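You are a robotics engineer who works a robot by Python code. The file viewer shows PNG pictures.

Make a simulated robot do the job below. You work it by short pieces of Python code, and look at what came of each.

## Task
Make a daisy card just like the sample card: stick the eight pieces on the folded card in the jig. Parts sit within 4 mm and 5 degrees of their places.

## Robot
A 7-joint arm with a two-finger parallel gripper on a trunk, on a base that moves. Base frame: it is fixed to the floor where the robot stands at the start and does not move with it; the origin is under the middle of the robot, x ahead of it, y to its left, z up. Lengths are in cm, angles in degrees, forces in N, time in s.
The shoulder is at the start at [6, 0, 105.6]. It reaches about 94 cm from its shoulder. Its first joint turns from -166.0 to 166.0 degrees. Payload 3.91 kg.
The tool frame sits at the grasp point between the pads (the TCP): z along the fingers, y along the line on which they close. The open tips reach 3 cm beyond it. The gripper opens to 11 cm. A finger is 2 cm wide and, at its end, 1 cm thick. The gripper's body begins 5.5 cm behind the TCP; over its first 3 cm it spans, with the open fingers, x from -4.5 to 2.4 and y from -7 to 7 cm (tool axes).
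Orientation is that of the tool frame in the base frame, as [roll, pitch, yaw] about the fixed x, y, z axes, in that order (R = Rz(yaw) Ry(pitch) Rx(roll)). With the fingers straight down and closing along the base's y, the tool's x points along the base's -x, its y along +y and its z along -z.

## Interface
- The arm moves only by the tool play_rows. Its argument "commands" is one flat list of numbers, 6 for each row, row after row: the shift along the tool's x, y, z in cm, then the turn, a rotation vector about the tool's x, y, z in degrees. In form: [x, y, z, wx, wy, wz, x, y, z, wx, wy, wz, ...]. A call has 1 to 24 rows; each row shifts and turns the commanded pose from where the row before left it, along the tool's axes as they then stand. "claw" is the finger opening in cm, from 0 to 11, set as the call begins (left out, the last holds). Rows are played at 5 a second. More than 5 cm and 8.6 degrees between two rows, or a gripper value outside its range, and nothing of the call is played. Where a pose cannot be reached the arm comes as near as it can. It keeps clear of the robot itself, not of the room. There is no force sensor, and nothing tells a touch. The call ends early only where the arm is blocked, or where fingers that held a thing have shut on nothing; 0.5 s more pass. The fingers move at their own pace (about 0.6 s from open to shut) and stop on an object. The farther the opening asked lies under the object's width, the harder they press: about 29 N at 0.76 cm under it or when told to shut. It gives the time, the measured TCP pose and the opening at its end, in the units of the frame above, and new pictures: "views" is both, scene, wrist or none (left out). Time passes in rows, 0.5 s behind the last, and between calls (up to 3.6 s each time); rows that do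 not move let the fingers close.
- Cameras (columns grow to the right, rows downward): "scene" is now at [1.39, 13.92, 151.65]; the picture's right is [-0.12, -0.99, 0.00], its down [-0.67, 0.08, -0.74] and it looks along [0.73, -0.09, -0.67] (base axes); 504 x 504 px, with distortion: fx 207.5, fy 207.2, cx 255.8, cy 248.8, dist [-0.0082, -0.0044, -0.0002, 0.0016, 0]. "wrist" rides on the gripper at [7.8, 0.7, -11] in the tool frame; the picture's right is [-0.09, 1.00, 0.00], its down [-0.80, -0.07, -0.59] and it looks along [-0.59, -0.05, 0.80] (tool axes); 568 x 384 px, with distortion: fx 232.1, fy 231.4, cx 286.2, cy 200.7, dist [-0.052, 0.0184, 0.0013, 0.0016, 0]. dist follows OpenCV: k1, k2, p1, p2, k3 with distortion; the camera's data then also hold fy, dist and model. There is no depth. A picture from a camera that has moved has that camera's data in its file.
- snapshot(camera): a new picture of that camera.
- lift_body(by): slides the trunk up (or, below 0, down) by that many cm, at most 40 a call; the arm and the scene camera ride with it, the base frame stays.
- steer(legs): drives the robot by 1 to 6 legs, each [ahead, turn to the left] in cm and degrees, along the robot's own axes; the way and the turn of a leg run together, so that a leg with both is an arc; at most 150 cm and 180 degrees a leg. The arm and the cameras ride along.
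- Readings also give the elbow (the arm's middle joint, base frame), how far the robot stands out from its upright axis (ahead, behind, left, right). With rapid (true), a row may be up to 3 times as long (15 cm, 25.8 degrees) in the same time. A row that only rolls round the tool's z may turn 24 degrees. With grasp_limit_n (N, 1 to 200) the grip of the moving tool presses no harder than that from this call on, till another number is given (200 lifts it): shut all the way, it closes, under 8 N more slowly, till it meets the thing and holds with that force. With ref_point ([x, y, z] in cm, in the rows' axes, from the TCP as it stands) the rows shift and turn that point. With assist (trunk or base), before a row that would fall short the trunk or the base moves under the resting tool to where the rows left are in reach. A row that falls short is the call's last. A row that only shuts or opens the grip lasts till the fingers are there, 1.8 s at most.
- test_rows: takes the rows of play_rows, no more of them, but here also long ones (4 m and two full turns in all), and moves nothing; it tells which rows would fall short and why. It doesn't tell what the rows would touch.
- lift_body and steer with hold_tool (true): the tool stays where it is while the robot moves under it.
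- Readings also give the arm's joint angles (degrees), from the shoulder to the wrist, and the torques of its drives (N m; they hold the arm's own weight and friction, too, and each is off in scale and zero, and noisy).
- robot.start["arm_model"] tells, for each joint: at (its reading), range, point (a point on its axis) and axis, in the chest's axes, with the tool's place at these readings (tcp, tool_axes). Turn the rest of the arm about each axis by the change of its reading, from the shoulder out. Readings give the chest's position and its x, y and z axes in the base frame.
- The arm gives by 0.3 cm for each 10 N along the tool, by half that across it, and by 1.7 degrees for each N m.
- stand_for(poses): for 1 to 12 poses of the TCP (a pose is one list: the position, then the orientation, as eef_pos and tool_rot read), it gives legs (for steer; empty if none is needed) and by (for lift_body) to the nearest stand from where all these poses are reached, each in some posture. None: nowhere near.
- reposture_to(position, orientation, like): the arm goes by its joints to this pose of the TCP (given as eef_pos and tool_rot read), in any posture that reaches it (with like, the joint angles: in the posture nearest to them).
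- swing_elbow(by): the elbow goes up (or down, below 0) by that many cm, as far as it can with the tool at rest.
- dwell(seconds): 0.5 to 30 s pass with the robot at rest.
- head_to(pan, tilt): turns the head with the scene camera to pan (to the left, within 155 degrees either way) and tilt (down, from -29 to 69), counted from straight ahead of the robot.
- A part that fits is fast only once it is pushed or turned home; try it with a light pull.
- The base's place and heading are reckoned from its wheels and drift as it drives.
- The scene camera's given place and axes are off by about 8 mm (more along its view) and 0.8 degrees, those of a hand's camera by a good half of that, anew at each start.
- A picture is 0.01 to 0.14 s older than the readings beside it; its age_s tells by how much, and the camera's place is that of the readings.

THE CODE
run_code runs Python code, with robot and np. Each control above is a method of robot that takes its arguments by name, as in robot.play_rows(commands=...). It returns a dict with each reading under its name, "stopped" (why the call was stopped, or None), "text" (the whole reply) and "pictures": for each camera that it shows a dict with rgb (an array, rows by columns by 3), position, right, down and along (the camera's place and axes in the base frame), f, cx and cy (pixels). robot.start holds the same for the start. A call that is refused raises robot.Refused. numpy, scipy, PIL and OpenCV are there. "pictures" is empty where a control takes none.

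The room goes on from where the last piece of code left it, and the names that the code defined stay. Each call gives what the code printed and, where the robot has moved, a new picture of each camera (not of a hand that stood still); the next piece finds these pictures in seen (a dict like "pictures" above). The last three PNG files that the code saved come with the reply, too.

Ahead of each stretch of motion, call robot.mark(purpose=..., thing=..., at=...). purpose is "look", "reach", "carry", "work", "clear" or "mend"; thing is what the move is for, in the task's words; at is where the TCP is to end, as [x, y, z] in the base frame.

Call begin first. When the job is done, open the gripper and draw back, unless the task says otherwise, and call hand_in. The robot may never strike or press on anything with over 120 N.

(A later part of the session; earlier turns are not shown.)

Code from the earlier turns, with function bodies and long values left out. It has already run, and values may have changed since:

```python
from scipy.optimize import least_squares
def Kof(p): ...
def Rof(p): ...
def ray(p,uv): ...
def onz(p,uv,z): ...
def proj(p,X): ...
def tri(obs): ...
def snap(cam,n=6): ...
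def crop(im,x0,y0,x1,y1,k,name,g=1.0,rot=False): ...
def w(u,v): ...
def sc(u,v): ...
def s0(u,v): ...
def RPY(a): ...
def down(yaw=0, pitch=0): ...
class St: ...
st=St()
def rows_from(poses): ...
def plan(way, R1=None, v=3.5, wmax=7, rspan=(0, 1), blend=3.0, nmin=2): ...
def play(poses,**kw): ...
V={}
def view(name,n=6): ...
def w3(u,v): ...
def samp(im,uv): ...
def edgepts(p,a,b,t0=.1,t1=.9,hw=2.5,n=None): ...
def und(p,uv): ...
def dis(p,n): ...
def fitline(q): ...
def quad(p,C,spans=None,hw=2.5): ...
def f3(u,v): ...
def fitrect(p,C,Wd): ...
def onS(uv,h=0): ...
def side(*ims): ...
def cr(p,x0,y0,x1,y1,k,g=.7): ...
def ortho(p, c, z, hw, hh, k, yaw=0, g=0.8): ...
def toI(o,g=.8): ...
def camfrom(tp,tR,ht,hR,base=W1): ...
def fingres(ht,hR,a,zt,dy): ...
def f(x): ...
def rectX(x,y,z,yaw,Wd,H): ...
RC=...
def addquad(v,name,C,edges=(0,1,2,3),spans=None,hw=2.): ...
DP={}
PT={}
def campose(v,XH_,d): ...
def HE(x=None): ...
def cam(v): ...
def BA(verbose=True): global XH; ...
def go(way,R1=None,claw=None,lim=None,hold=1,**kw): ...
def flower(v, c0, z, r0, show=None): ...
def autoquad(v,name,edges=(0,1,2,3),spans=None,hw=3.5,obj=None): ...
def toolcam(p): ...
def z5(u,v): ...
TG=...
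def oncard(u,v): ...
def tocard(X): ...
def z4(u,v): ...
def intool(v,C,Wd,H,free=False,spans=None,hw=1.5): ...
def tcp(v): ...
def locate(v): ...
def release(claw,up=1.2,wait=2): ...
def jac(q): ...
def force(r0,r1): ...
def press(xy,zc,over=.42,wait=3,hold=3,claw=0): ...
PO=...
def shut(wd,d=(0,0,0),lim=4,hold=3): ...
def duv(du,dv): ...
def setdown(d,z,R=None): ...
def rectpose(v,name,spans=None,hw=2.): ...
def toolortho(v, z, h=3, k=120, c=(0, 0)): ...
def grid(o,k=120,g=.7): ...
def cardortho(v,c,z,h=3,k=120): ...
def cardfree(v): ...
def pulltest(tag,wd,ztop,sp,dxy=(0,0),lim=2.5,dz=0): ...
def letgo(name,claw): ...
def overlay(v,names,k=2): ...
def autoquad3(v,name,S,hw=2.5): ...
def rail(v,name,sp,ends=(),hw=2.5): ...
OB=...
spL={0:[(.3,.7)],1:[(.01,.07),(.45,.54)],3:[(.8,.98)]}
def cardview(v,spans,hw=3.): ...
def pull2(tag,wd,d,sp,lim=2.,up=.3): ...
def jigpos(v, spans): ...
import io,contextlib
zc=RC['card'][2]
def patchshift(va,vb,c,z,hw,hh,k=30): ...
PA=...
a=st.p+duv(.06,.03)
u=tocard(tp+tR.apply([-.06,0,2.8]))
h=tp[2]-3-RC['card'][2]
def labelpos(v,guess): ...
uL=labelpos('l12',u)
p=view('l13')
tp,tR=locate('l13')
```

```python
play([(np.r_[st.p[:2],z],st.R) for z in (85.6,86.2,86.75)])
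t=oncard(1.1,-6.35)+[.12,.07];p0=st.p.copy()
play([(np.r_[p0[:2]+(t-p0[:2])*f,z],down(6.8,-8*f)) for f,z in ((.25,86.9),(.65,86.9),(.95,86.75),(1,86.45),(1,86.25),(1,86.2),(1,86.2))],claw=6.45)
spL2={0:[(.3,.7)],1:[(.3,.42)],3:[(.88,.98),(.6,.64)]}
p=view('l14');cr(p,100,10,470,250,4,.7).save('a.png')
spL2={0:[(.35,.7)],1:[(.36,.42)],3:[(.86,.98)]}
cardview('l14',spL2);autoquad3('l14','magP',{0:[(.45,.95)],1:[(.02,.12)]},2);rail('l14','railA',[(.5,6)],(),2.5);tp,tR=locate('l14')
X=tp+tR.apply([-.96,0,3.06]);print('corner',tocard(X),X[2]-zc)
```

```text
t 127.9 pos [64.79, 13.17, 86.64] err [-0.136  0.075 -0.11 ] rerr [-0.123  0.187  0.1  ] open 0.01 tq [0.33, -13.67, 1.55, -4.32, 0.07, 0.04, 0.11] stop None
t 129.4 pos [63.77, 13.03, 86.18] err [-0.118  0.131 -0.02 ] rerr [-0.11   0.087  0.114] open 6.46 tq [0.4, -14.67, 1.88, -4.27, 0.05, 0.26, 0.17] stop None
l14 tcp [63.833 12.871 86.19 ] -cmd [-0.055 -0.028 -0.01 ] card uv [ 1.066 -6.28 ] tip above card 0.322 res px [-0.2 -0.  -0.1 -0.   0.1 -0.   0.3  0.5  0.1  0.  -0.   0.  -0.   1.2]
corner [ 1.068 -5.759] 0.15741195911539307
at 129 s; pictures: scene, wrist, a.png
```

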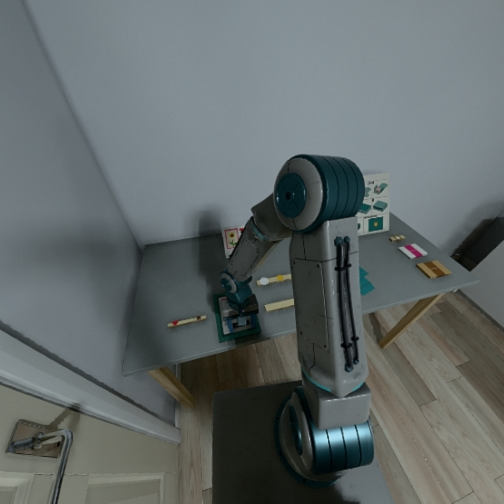

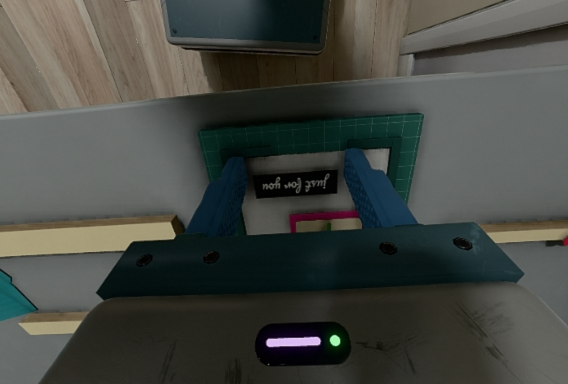

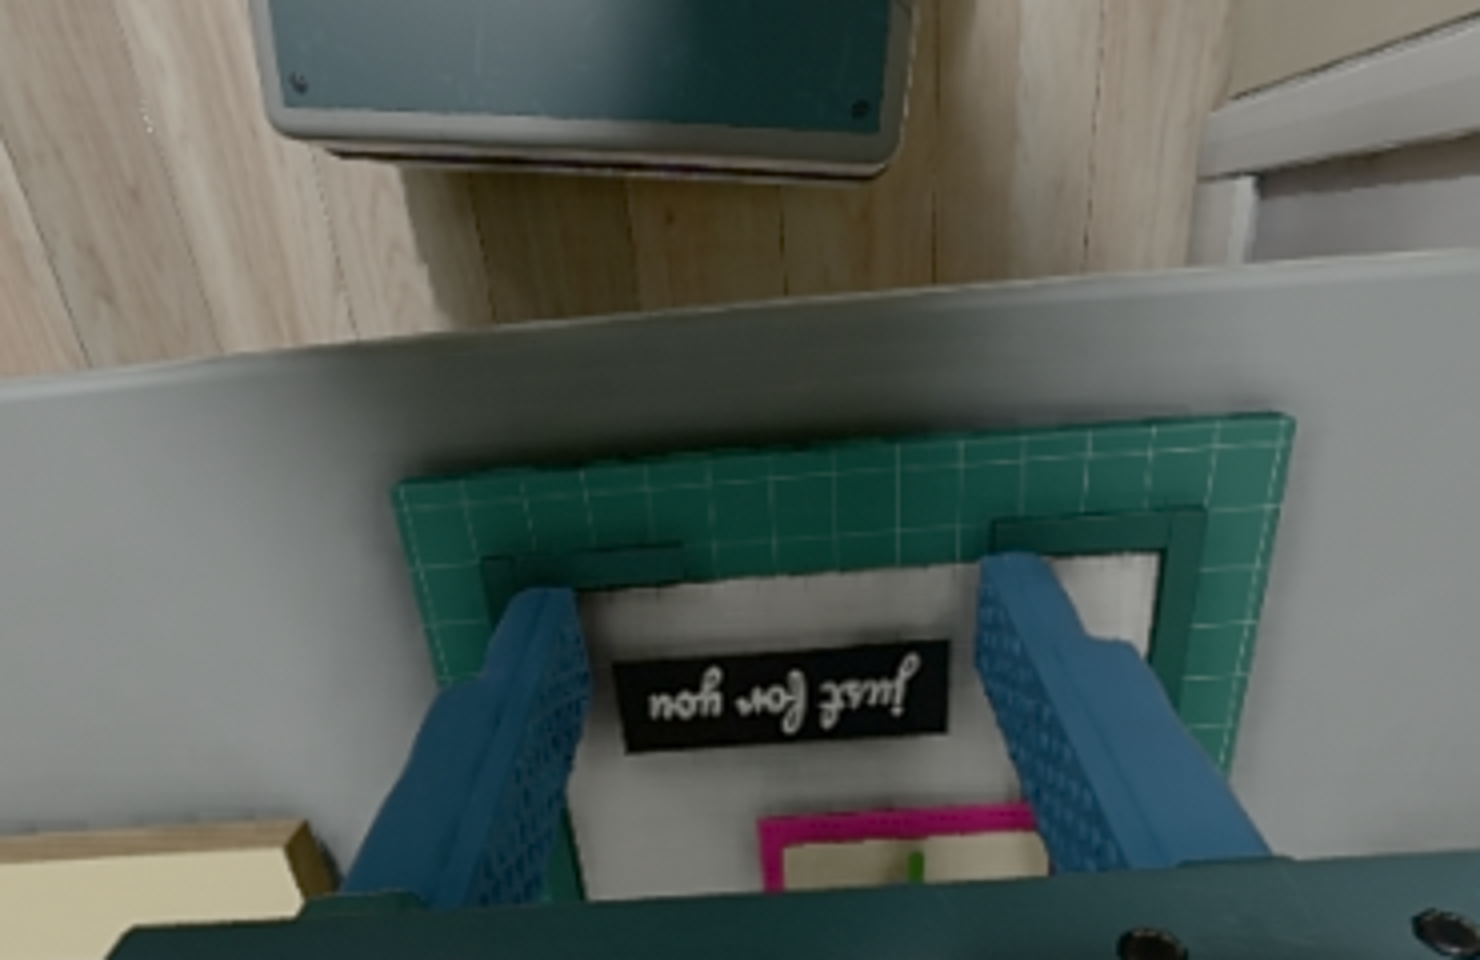

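```python
def loc2(v,hw=3):
    view(v);cardview(v,spL2,hw);autoquad3(v,'magP',{0:[(.45,.95)],1:[(.02,.12)]},2);tp,tR=locate(v);X=tp+tR.apply([-.96,0,3.06]);print('corner',tocard(X),X[2]-zc);return X[2]-zc
play([(st.p+duv(.06,-.04)+[0,0,-.09],st.R)]*2)
h=loc2('l15')
play([(st.p.copy(),st.R)]*6,claw=5.0,grasp_limit_n=1)
loc2('l16')
PA2={'jigL':((-6.2,-8.4),zc-.2,1.3,1.3),'jigR':((6.4,-8.7),zc-.2,1.1,1.),'mat':((.9,-2.4),zc+.35,1.2,.8),'label':((1.07,-5.1),zc+.26,2.2,.6)}
def cmpv(a,b,PA=PA2):
    D={k:patchshift(a,b,*v) for k,v in PA.items()};j=(D['jigL']+D['jigR'])/2
    print(a,b,' '.join(f'{k} {v-j}' for k,v in D.items()),'tcp vs jig',tocard(tcp(b)[0])-tocard(tcp(a)[0])-j)
cmpv('l15','l16')
cr(V['l16'],100,10,470,250,4,.7).save('a.png')
if st.r['opening']<5.9:
    play([(st.p+[0,0,z],st.R) for z in (.07,.14,.21,.28,.28)])
    loc2('l17');cmpv('l16','l17');cr(V['l17'],100,10,470,250,4,.7).save('b.png')
```

```text
t 129.9 pos [63.8, 12.94, 86.04] err [-0.055  0.106 -0.07 ] rerr [-0.11   0.087  0.114] open 6.49 tq [0.17, -14.0, 1.72, -4.57, 0.04, 0.17, 0.16] stop None
l15 tcp [63.803 12.859 86.15 ] -cmd [-0.052  0.024  0.04 ] card uv [ 1.074 -6.311] tip above card 0.281 res px [-0.1 -0.2  0.1  0.1  0.2 -0.   0.3  0.3 -0.1  0. ]
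corner [ 1.08  -5.786] 0.11728211810853395
t 131.7 pos [63.76, 12.91, 85.94] err [-0.095  0.076 -0.17 ] rerr [-0.11   0.087  0.114] open 5.76 tq [0.07, -14.24, 2.3, -4.36, 0.07, 0.2, 0.14] stop None
l16 tcp [63.765 12.84  86.109] -cmd [-0.09   0.006 -0.001] card uv [ 1.089 -6.351] tip above card 0.24 res px [ 0.  -0.3  0.1 -0.1  0.1 -0.1  0.3  0.   0.  -0.1]
corner [ 1.094 -5.83 ] 0.07601247685488488
l15 l16 jigL [-0.     0.006] jigR [ 0.    -0.006] mat [0.05  0.037] label [0.062 0.037] tcp vs jig [ 0.064 -0.003]
t 132.8 pos [63.77, 12.87, 86.2] err [-0.085  0.036 -0.19 ] rerr [-0.11   0.087  0.114] open 5.82 tq [0.55, -14.62, 2.09, -5.08, 0.13, 0.32, 0.1] stop None
l17 tcp [63.75  12.834 86.175] -cmd [-0.106 -0.    -0.215] card uv [ 1.092 -6.367] tip above card 0.306 res px [-0.1 -0.4  0.2 -0.   0.2  0.1  0.5  0.1  0.1 -0. ]
corner [ 1.101 -5.843] 0.14256692686278427
l16 l17 jigL [0.058 0.007] jigR [-0.058 -0.007] mat [-0.017  0.057] label [-0.015  0.071] tcp vs jig [-0.018  0.04 ]
at 133 s; pictures: scene, wrist, a.png, b.png
```

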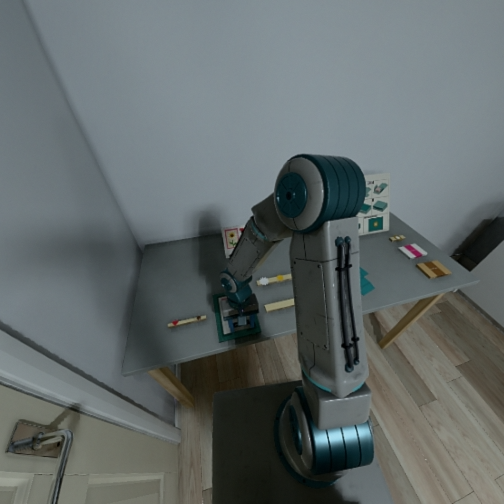

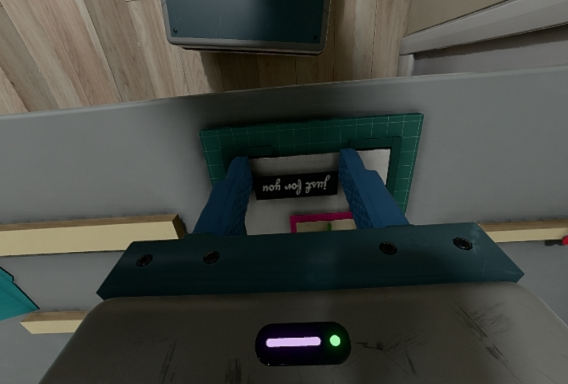

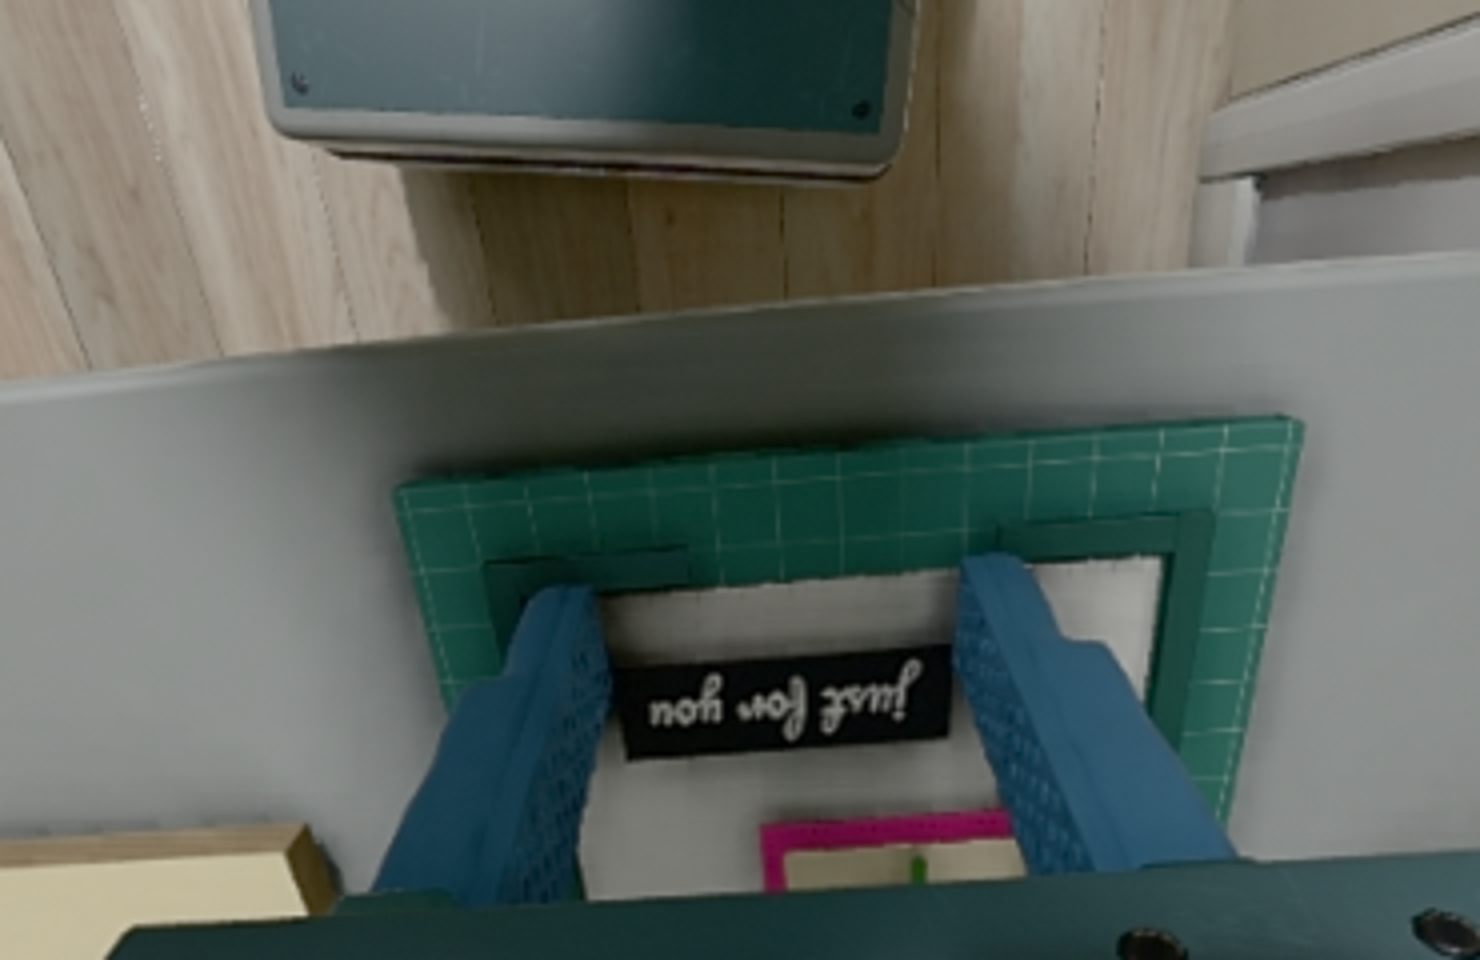

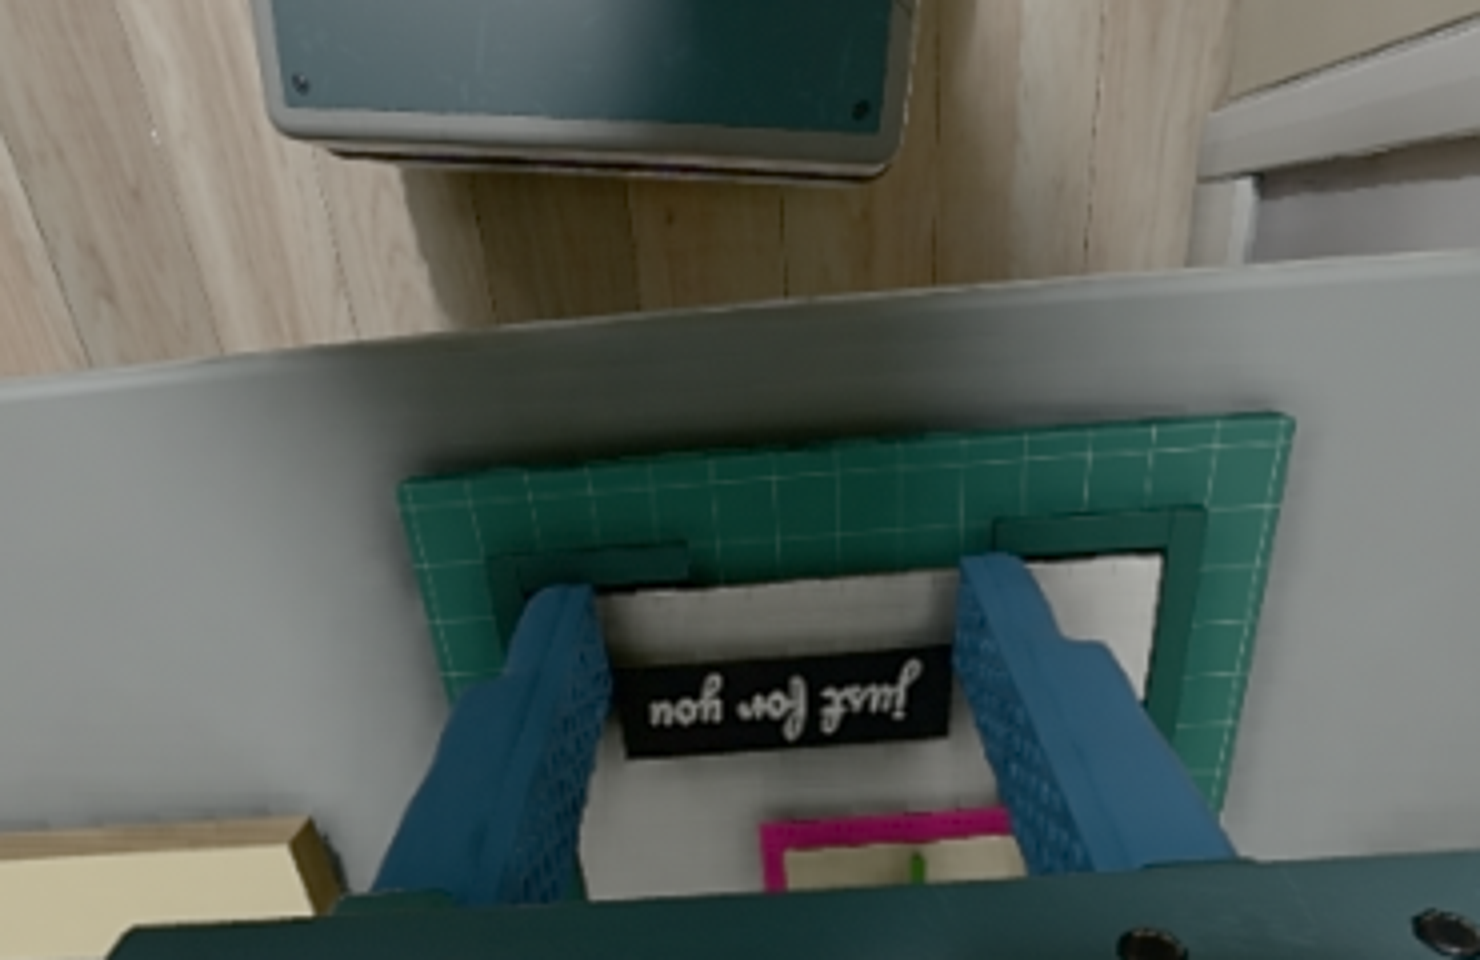

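```python
robot.mark(purpose="clear",thing="'just for you' label (piece 4)",at=list(st.p+[0,0,1.]))
play([(st.p+[0,0,z],st.R) for z in (-.08,-.16,-.22,-.22)])
loc2('l18');cmpv('l16','l18')
play([(st.p.copy(),st.R)]*3+[(st.p+[0,0,z],st.R) for z in (.4,1.2)],claw=6.3)
c=np.array(PT['white'][:2])+[.12,.02]
robot.mark(purpose="reach",thing="white daisy (piece 5)",at=[*c,86.25])
go([[*st.p[:2],89.5],[*c,89.5],[*c,87.1]],down(6.85),claw=5.2,lim=30,v=3.5,blend=2)
p=view('d1');cr(p,0,0,568,250,3,.8).save('a.png')
```

```text
t 133.8 pos [63.63, 12.87, 86.01] err [-0.225  0.036 -0.16 ] rerr [-0.11   0.087  0.114] open 5.82 tq [-0.11, -14.01, 1.67, -4.72, 0.01, 0.15, 0.15] stop None
l18 tcp [63.742 12.834 86.134] -cmd [-0.113  0.    -0.036] card uv [ 1.091 -6.375] tip above card 0.265 res px [ 0.2 -0.3  0.1 -0.   0.1 -0.1  0.2 -0.   0.  -0.1]
corner [ 1.097 -5.851] 0.10138382687831893
l16 l18 jigL [ 0.004 -0.011] jigR [-0.004  0.011] mat [ 0.007 -0.033] label [ 0.017 -0.036] tcp vs jig [ 0.018 -0.058]
t 135.2 pos [63.71, 12.95, 87.27] err [-0.145  0.116 -0.1  ] rerr [-0.11   0.087  0.114] open 6.31 tq [0.55, -13.64, 2.29, -5.05, 0.1, 0.26, 0.09] stop None
t 137.7 pos [81.98, 2.12, 87.04] err [-0.108  0.049 -0.06 ] rerr [-0.012  0.099  0.25 ] open 5.21 tq [-0.05, -19.28, 2.2, -6.13, 0.01, 0.02, 0.18] stop None
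at 138 s; pictures: scene, wrist, a.png
```

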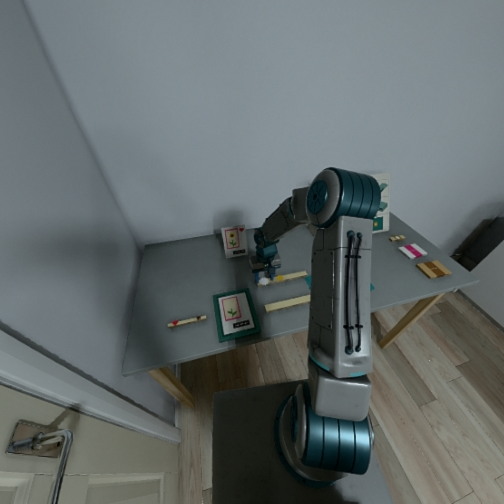

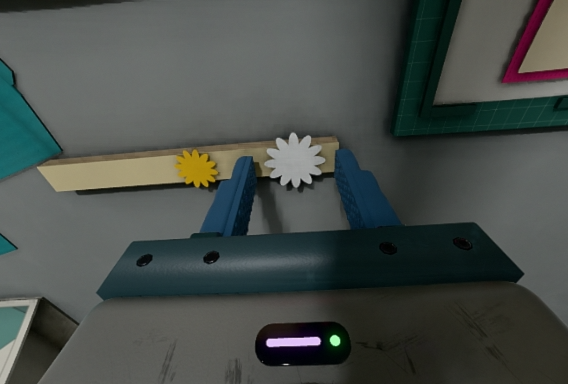

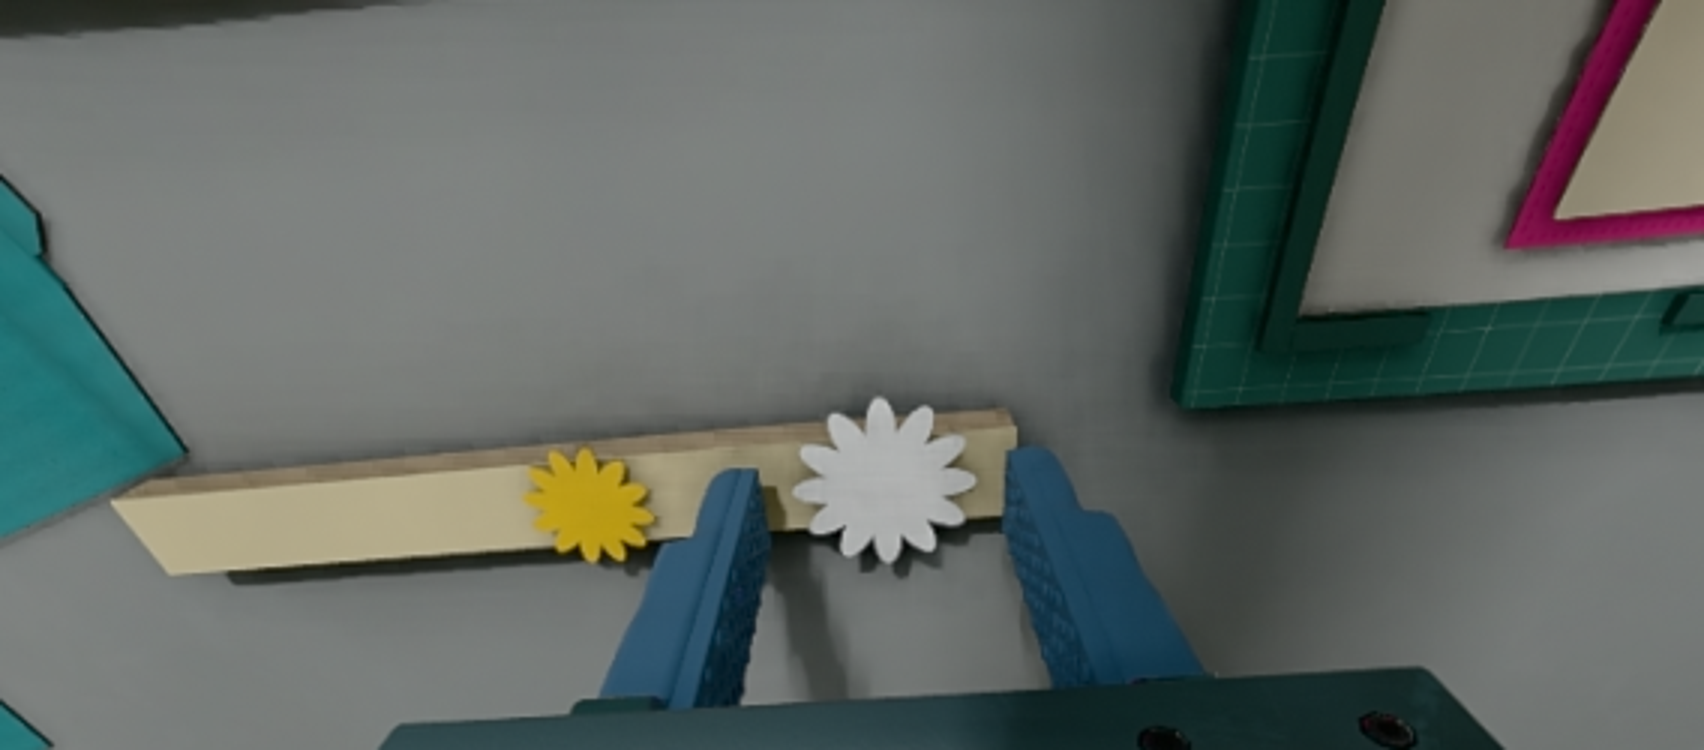

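```python
def railBview(v,sp,ends=(1,3),hw=3):
    S={0:[(a/21.9,b/21.9) for a,b in sp],2:[(1-b/21.9,1-a/21.9) for a,b in sp]}
    if 1 in ends:S[1]=[(.15,.85)]
    if 3 in ends:S[3]=[(.15,.85)]
    autoquad3(v,'railB',S,hw)
def addflower(v,k,r0):
    PO[:]=[o for o in PO if not(o[0]==v and o[1]==k)]
    F=flower(v,PT[k],PT[k][2],r0);print(k,F[1:]);PO.append((v,k,F[0]))
railBview('d1',[(12.3,16),(17,21.3)],(1,));addflower('d1','white',2.15);addflower('d1','yel',1.6);autoquad3('d1','magP',{1:[(.65,.95)],2:[(.05,.45)]},3)
tp,tR=locate('d1');x=tR.inv().apply(np.r_[PT['white'][:2],83.37]-tp);print(x)
go([st.p+st.R.apply([x[0]*.7,x[1]*.7,x[2]-2.86])],v=.5)
p=view('d2');railBview('d2',[(12.3,16),(17,21.3)],(1,));addflower('d2','white',2.15);addflower('d2','yel',1.6);autoquad3('d2','magP',{1:[(.65,.95)],2:[(.05,.35)]},3)
tp,tR=locate('d2');x=tR.inv().apply(np.r_[PT['white'][:2],83.37]-tp);print(x)
grid(toolortho('d2',x[2],3.5,100),100).save('b.png')
```

```text
white (array([82.045,  2.132]), np.float64(6.9074918338726725), np.float64(1.7948083946699314), np.float64(2.0885714285714285))
yel (array([82.87 , -4.802]), np.float64(-8.146958999076801), np.float64(1.331722918416131), np.float64(1.52))
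d1 tcp [81.975  2.017 86.976] -cmd [-0.113 -0.054 -0.124] card uv [14.01  10.435] tip above card 1.108 res px [-0.  -0.  -0.  -0.1 -0.2 -0.1 -0.1 -0.1  0.2  0.2  0.3 -0.2 -1.3  1.2 -0.1 -0.1 -0.6 -0.1]
[-0.001  0.025  3.606]
t 138.4 pos [81.87, 2.15, 86.23] err [-0.217  0.061 -0.124] rerr [-0.024  0.199  0.25 ] open 5.21 tq [0.12, -19.43, 2.77, -6.5, 0.0, 0.05, 0.18] stop None
white (array([81.948,  2.068]), np.float64(6.896241527139398), np.float64(1.79536019305741), np.float64(2.0732142857142857))
yel (array([82.779, -4.848]), np.float64(-8.128315949272642), np.float64(1.3288833325455829), np.float64(1.513942857142857))
d2 tcp [81.963  2.099 86.251] -cmd [-0.124  0.01  -0.103] card uv [13.927 10.433] tip above card 0.382 res px [ 0.1  0.1  0.  -0.1 -0.1  0.1 -0.1 -0.1  0.2  0.2  0.3 -0.1 -1.3  1.  -0.1 -0.  -0.6 -0.1]
[-0.007 -0.056  2.88 ]
at 138 s; pictures: scene, wrist, b.png
```

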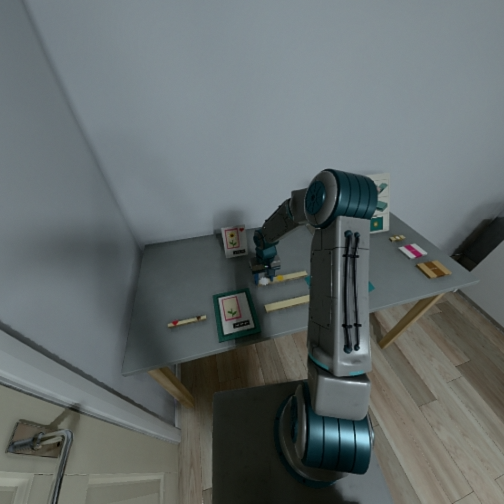

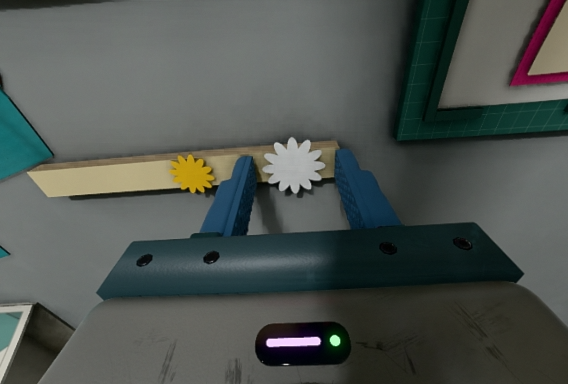

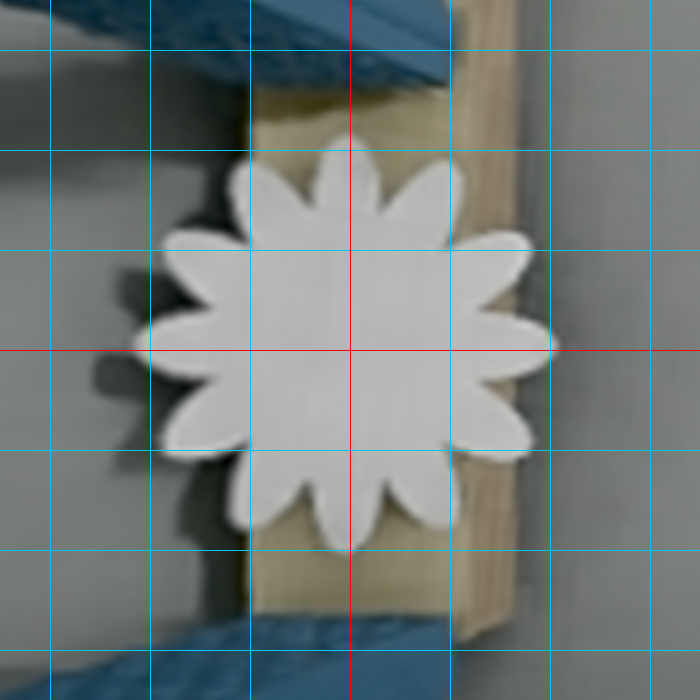

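```python
r=shut(4.2,[0,-.03,.04],lim=3,hold=4)
p=view('d3');I1=grid(toolortho('d3',2.85,3.5,100),100);I1.save('b.png')
assert 3.8<r['opening']<4.3
t=oncard(-1.21,3.7)+[.12,.03]
robot.mark(purpose="carry",thing="white daisy (piece 5)",at=[*t,86.45])
go([[*st.p[:2],89.],[*t,89.],[*t,87.0]],down(6.7),v=3,blend=2)
p=view('d4')
side(I1,grid(toolortho('d4',2.85,3.5,100),100)).save('b.png');cr(p,100,0,470,250,4,.7).save('a.png')
```

```text
t 140.1 pos [82.04, 2.1, 86.29] err [-0.051  0.041 -0.024] rerr [-0.024  0.199  0.25 ] open 4.14 tq [0.05, -18.81, 2.63, -6.3, 0.05, 0.06, 0.13] stop None
t 141.2 pos [80.18, 4.91, 89.03] err [  6.59  -11.443   2.03 ] rerr [-0.111  0.087  0.4  ] open 3.38 tq [0.39, -18.5, 3.22, -6.25, 0.11, 0.03, 0.14] stop stopped in row 4: the held thing left the tool; the commanded pose is now the measured one
clock: 141.2
eef_pos: [80.18, 4.91, 89.03]
tool_rot: [-179.9, -0.1, -172.9]
opening: 3.38
joint angles: [12.3, 34.7, 23.8, 111.6, -21.9, 38.1, 17.7]
joint torques: [0.39, -18.5, 3.22, -6.25, 0.11, 0.03, 0.14]
elbow: [57.38, -4.04, 134.5]
joints allow a turn about the tool's z of: [230.0, -220.0]
trunk travel left (down, up): [-50.1, 10.9]
robot x, y, heading: [27.07, -0.0, -0.5]
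stands out: [58.8, 25.0, 25.8, 25.8]
chest position: [27.2, 0.14, 105.44]
chest axes: [[1.0, -0.0087, -0.0002], [0.0087, 1.0, 0.0002], [0.0002, -0.0002, 1.0]]
head pan, tilt: [-6.9, 42.4]
stopped in row 4: the held thing left the tool; the commanded pose is now the measured one
Traceback (most recent call last):
  File "code62", line 7, in <module>
    go([[*st.p[:2],89.],[*t,89.],[*t,87.0]],down(6.7),v=3,blend=2)
    ~~^^^^^^^^^^^^^^^^^^^^^^^^^^^^^^^^^^^^^^^^^^^^^^^^^^^^^^^^^^^^
  File "code15", line 6, in go
    P=plan(way,R1,**kw);return play(P+[P[-1]]*hold,**k)
                               ~~~~^^^^^^^^^^^^^^^^^^^^
  File "code7", line 38, in play
    print(r['text']);raise RuntimeError('stopped')
                     ^^^^^^^^^^^^^^^^^^^^^^^^^^^^^
RuntimeError: stopped
at 141 s; pictures: scene, wrist, b.png
```

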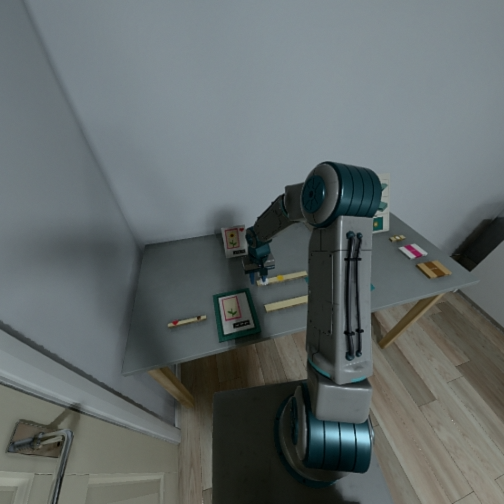

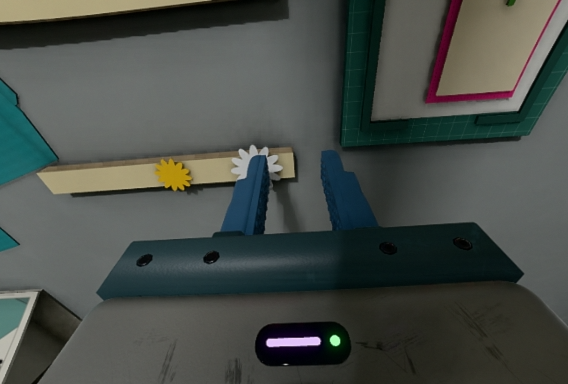

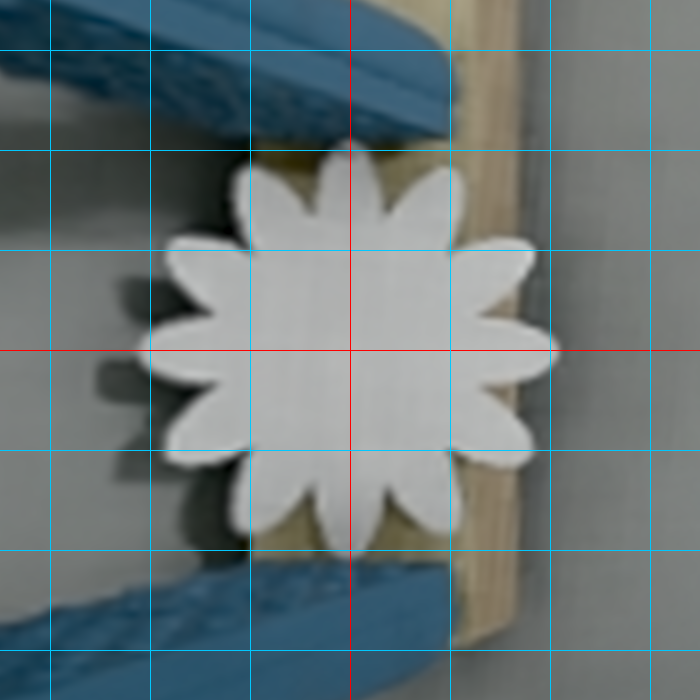

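```python
st.p=np.array(st.r['eef_pos'],float);st.R=RPY(st.r['tool_rot'])
p=view('d5')
railBview('d3',[(12.3,16),(17,21.3)],(1,));addflower('d3','yel',1.6);autoquad3('d3','magP',{1:[(.65,.95)],2:[(.05,.35)]},3)
tp,tR=locate('d3');print(tR.inv().apply(np.r_[PT['white'][:2],83.37]-tp))
railBview('d5',[(12.3,16),(17,21.3)],(1,3));addflower('d5','yel',1.6);autoquad3('d5','magP',{1:[(.6,.95)],2:[(.05,.9)]},3);locate('d5')
side(grid(ortho(cam('d5'),PT['white'],83.37,3.5,3.5,100,6.85),100),grid(ortho(cam('d2'),PT['white'],83.37,3.5,3.5,100,6.85),100)).save('a.png')
side(cr(V['d3'],245,130,345,205,7),cr(V['s3'],245,130,345,205,7)).save('b.png')
```

```text
yel (array([82.863, -4.84 ]), np.float64(-8.178790885236227), np.float64(1.3269539462063107), np.float64(1.52))
d3 tcp [81.987  2.052 86.236] -cmd [-0.104 -0.007 -0.078] card uv [13.977 10.45 ] tip above card 0.367 res px [ 0.1  0.   0.  -0.1 -0.1  0.1 -0.1 -0.1  0.2  0.2  0.2 -0.1 -1.2  1.4 -0.7 -0.1]
[ 0.011 -0.004  2.866]
yel (array([82.746, -4.858]), np.float64(-8.259057339705478), np.float64(1.3302153520631796), np.float64(1.5085714285714285))
d5 tcp [80.191  4.944 88.951] -cmd [ 0.011  0.034 -0.079] card uv [10.891  9.013] tip above card 3.082 res px [-0.  -0.1 -0.   0.1  0.1 -0.  -0.2  0.1  0.2  0.1 -0.1 -0.1  0.1 -0.1 -0.9  0.5 -0.8  0.1]
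at 141 s; pictures: a.png, b.png
```

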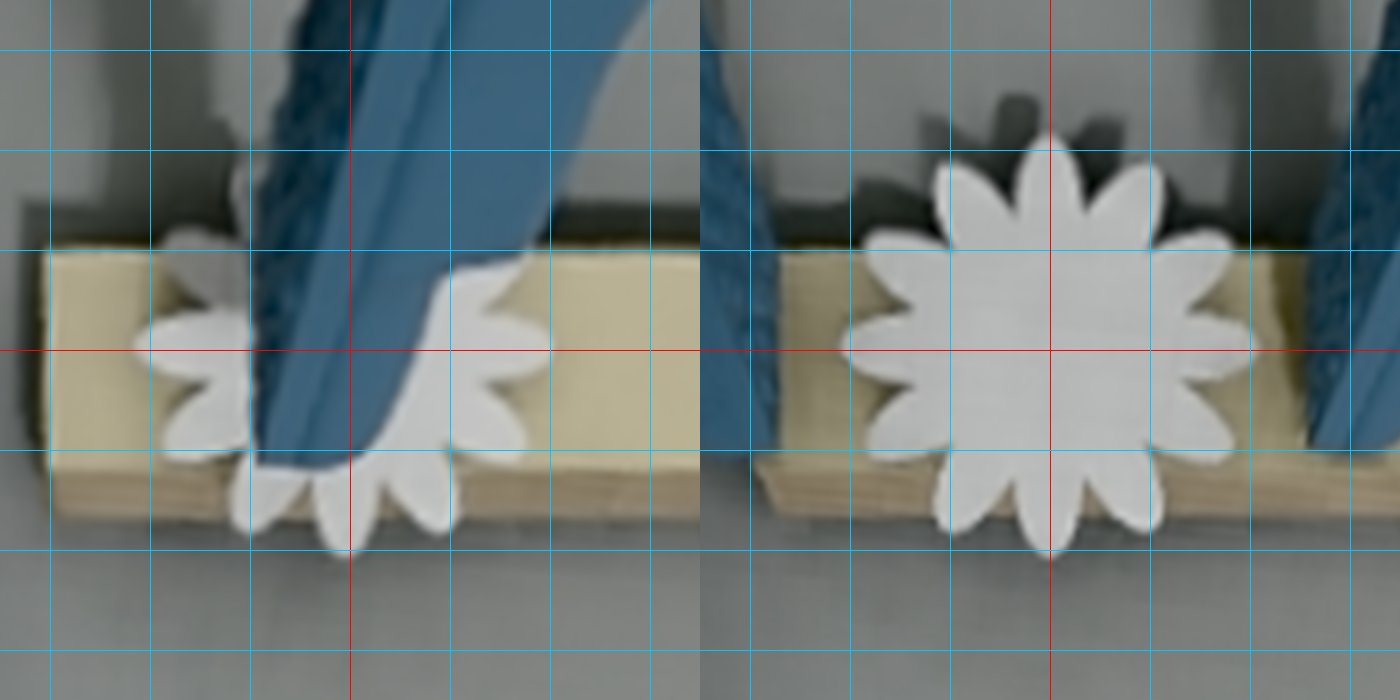

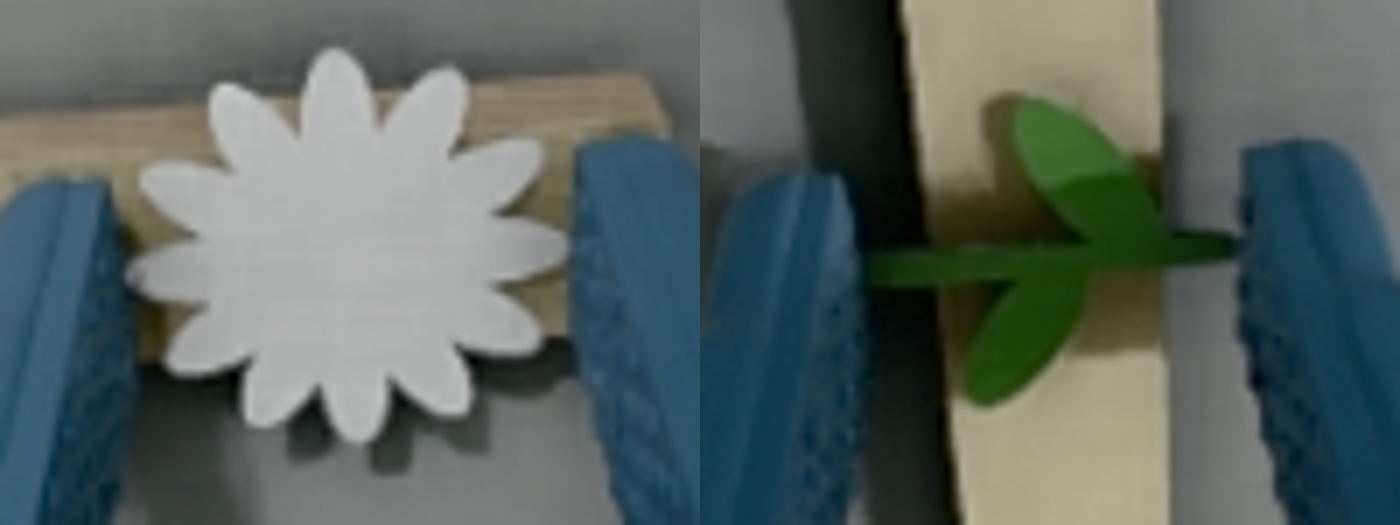

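```python
PT['white'][:2]+=duv(-.05,0)[:2]
c=np.array(PT['white'][:2])+[0,-.03]
robot.mark(purpose="mend",thing="white daisy: grip it again after the slip",at=[*c,86.17])
go([[*c,88.3],[*c,86.24]],down(6.85),claw=5.2,lim=30,v=1.3,blend=1.5)
def locB(v):
    view(v);railBview(v,[(12.3,16),(17,21.3)],(1,));addflower(v,'yel',1.6);addflower(v,'white',2.15)
    tp,tR=locate(v);x=tR.inv().apply(np.r_[PT['white'][:2],83.37]-tp);print(x);return x
x=locB('d6')
assert abs(x[:2]).max()<.25
r=shut(4.2,[0,x[1]*.7,np.clip(x[2]-2.78,-.05,.15)],lim=7,hold=4)
x=locB('d7');I1=grid(toolortho('d7',x[2],3.5,100),100);I1.save('b.png')
```

```text
t 142.8 pos [82.08, 2.07, 86.23] err [ 0.118 -0.001 -0.01 ] rerr [-0.012  0.099  0.25 ] open 5.19 tq [-0.13, -17.58, 2.57, -5.38, 0.05, 0.0, 0.18] stop None
yel (array([82.777, -4.771]), np.float64(-8.194563023222438), np.float64(1.3175508794082056), np.float64(1.497142857142857))
white (array([81.96 ,  2.093]), np.float64(6.915221909714333), np.float64(1.7799753245118928), np.float64(2.057857142857143))
d6 tcp [81.956  2.12  86.185] -cmd [-0.006  0.049 -0.055] card uv [13.906 10.428] tip above card 0.316 res px [ 0.1 -0.  -0.  -0.1 -0.1  0.  -0.  -0.1  0.1  0.1 -0.9 -0.   0.3 -0. ]
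[-0.006 -0.022  2.815]
t 144.6 pos [82.1, 2.02, 86.23] err [ 0.136 -0.036  0.025] rerr [-0.   -0.   -0.15] open 4.12 tq [0.29, -17.47, 2.59, -5.56, 0.03, 0.07, 0.15] stop None
yel (array([82.839, -4.947]), np.float64(-8.151561776094747), np.float64(1.3284492457058195), np.float64(1.52))
white (array([82.013,  1.972]), np.float64(6.815579439116779), np.float64(1.7815101838378364), np.float64(2.0732142857142857))
d7 tcp [81.98   2.075 86.184] -cmd [ 0.016  0.019 -0.021] card uv [13.953 10.447] tip above card 0.315 res px [ 0.1  0.  -0.   0.  -0.1 -0.   0.  -0.   0.2  0.1 -1.  -0.1  0.3 -0. ]
[0.016 0.025 2.814]
at 145 s; pictures: scene, wrist, b.png
```

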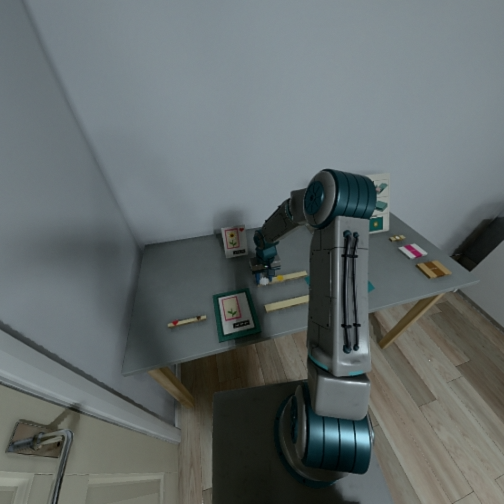

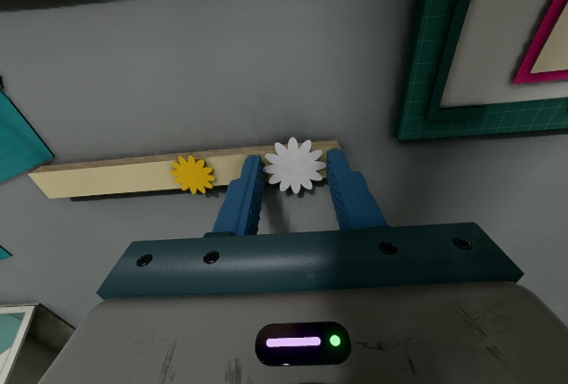

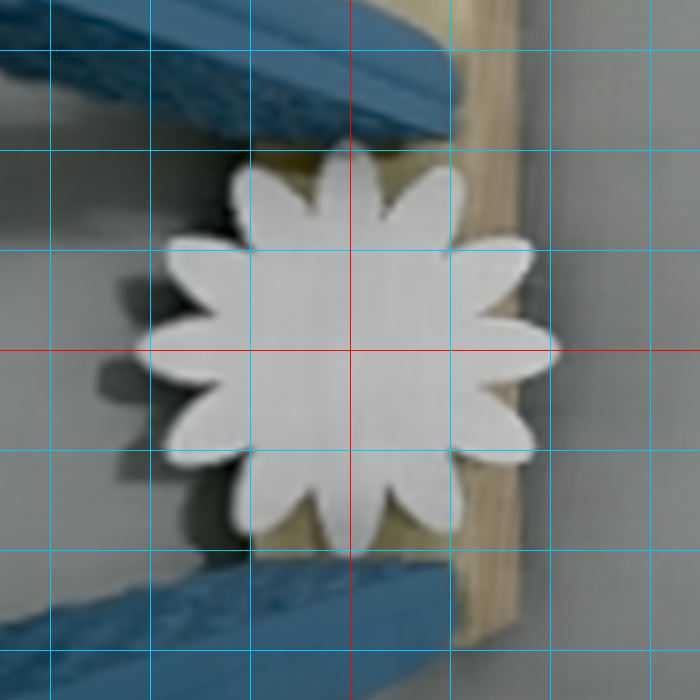

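```python
def carry(t,z,R,top=89.,**kw):
    p0,R0=st.p.copy(),st.R;pre=[(p0+[0,0,d],R0) for d in (.12,.3,.55)]
    st.p=pre[-1][0];P=plan([[*p0[:2],top],[*t,top],[*t,z]],R,v=3,blend=2,**kw);st.p=p0
    return play(pre+P+[P[-1]])
t=oncard(-1.21,3.7)+[0,.02]
robot.mark(purpose="carry",thing="white daisy (piece 5)",at=[*t,86.45])
carry(t,87.0,down(6.8))
p=view('d8')
side(I1,grid(toolortho('d8',2.81,3.5,100),100)).save('b.png');cr(p,100,0,470,250,4,.7).save('a.png')
```

```text
t 147.8 pos [73.38, 16.38, 86.92] err [-0.09   0.037 -0.08 ] rerr [-0.  -0.  -0.1] open 4.12 tq [0.7, -16.89, 2.14, -5.98, 0.06, 0.07, 0.05] stop None
at 148 s; pictures: scene, wrist, b.png, a.png
```

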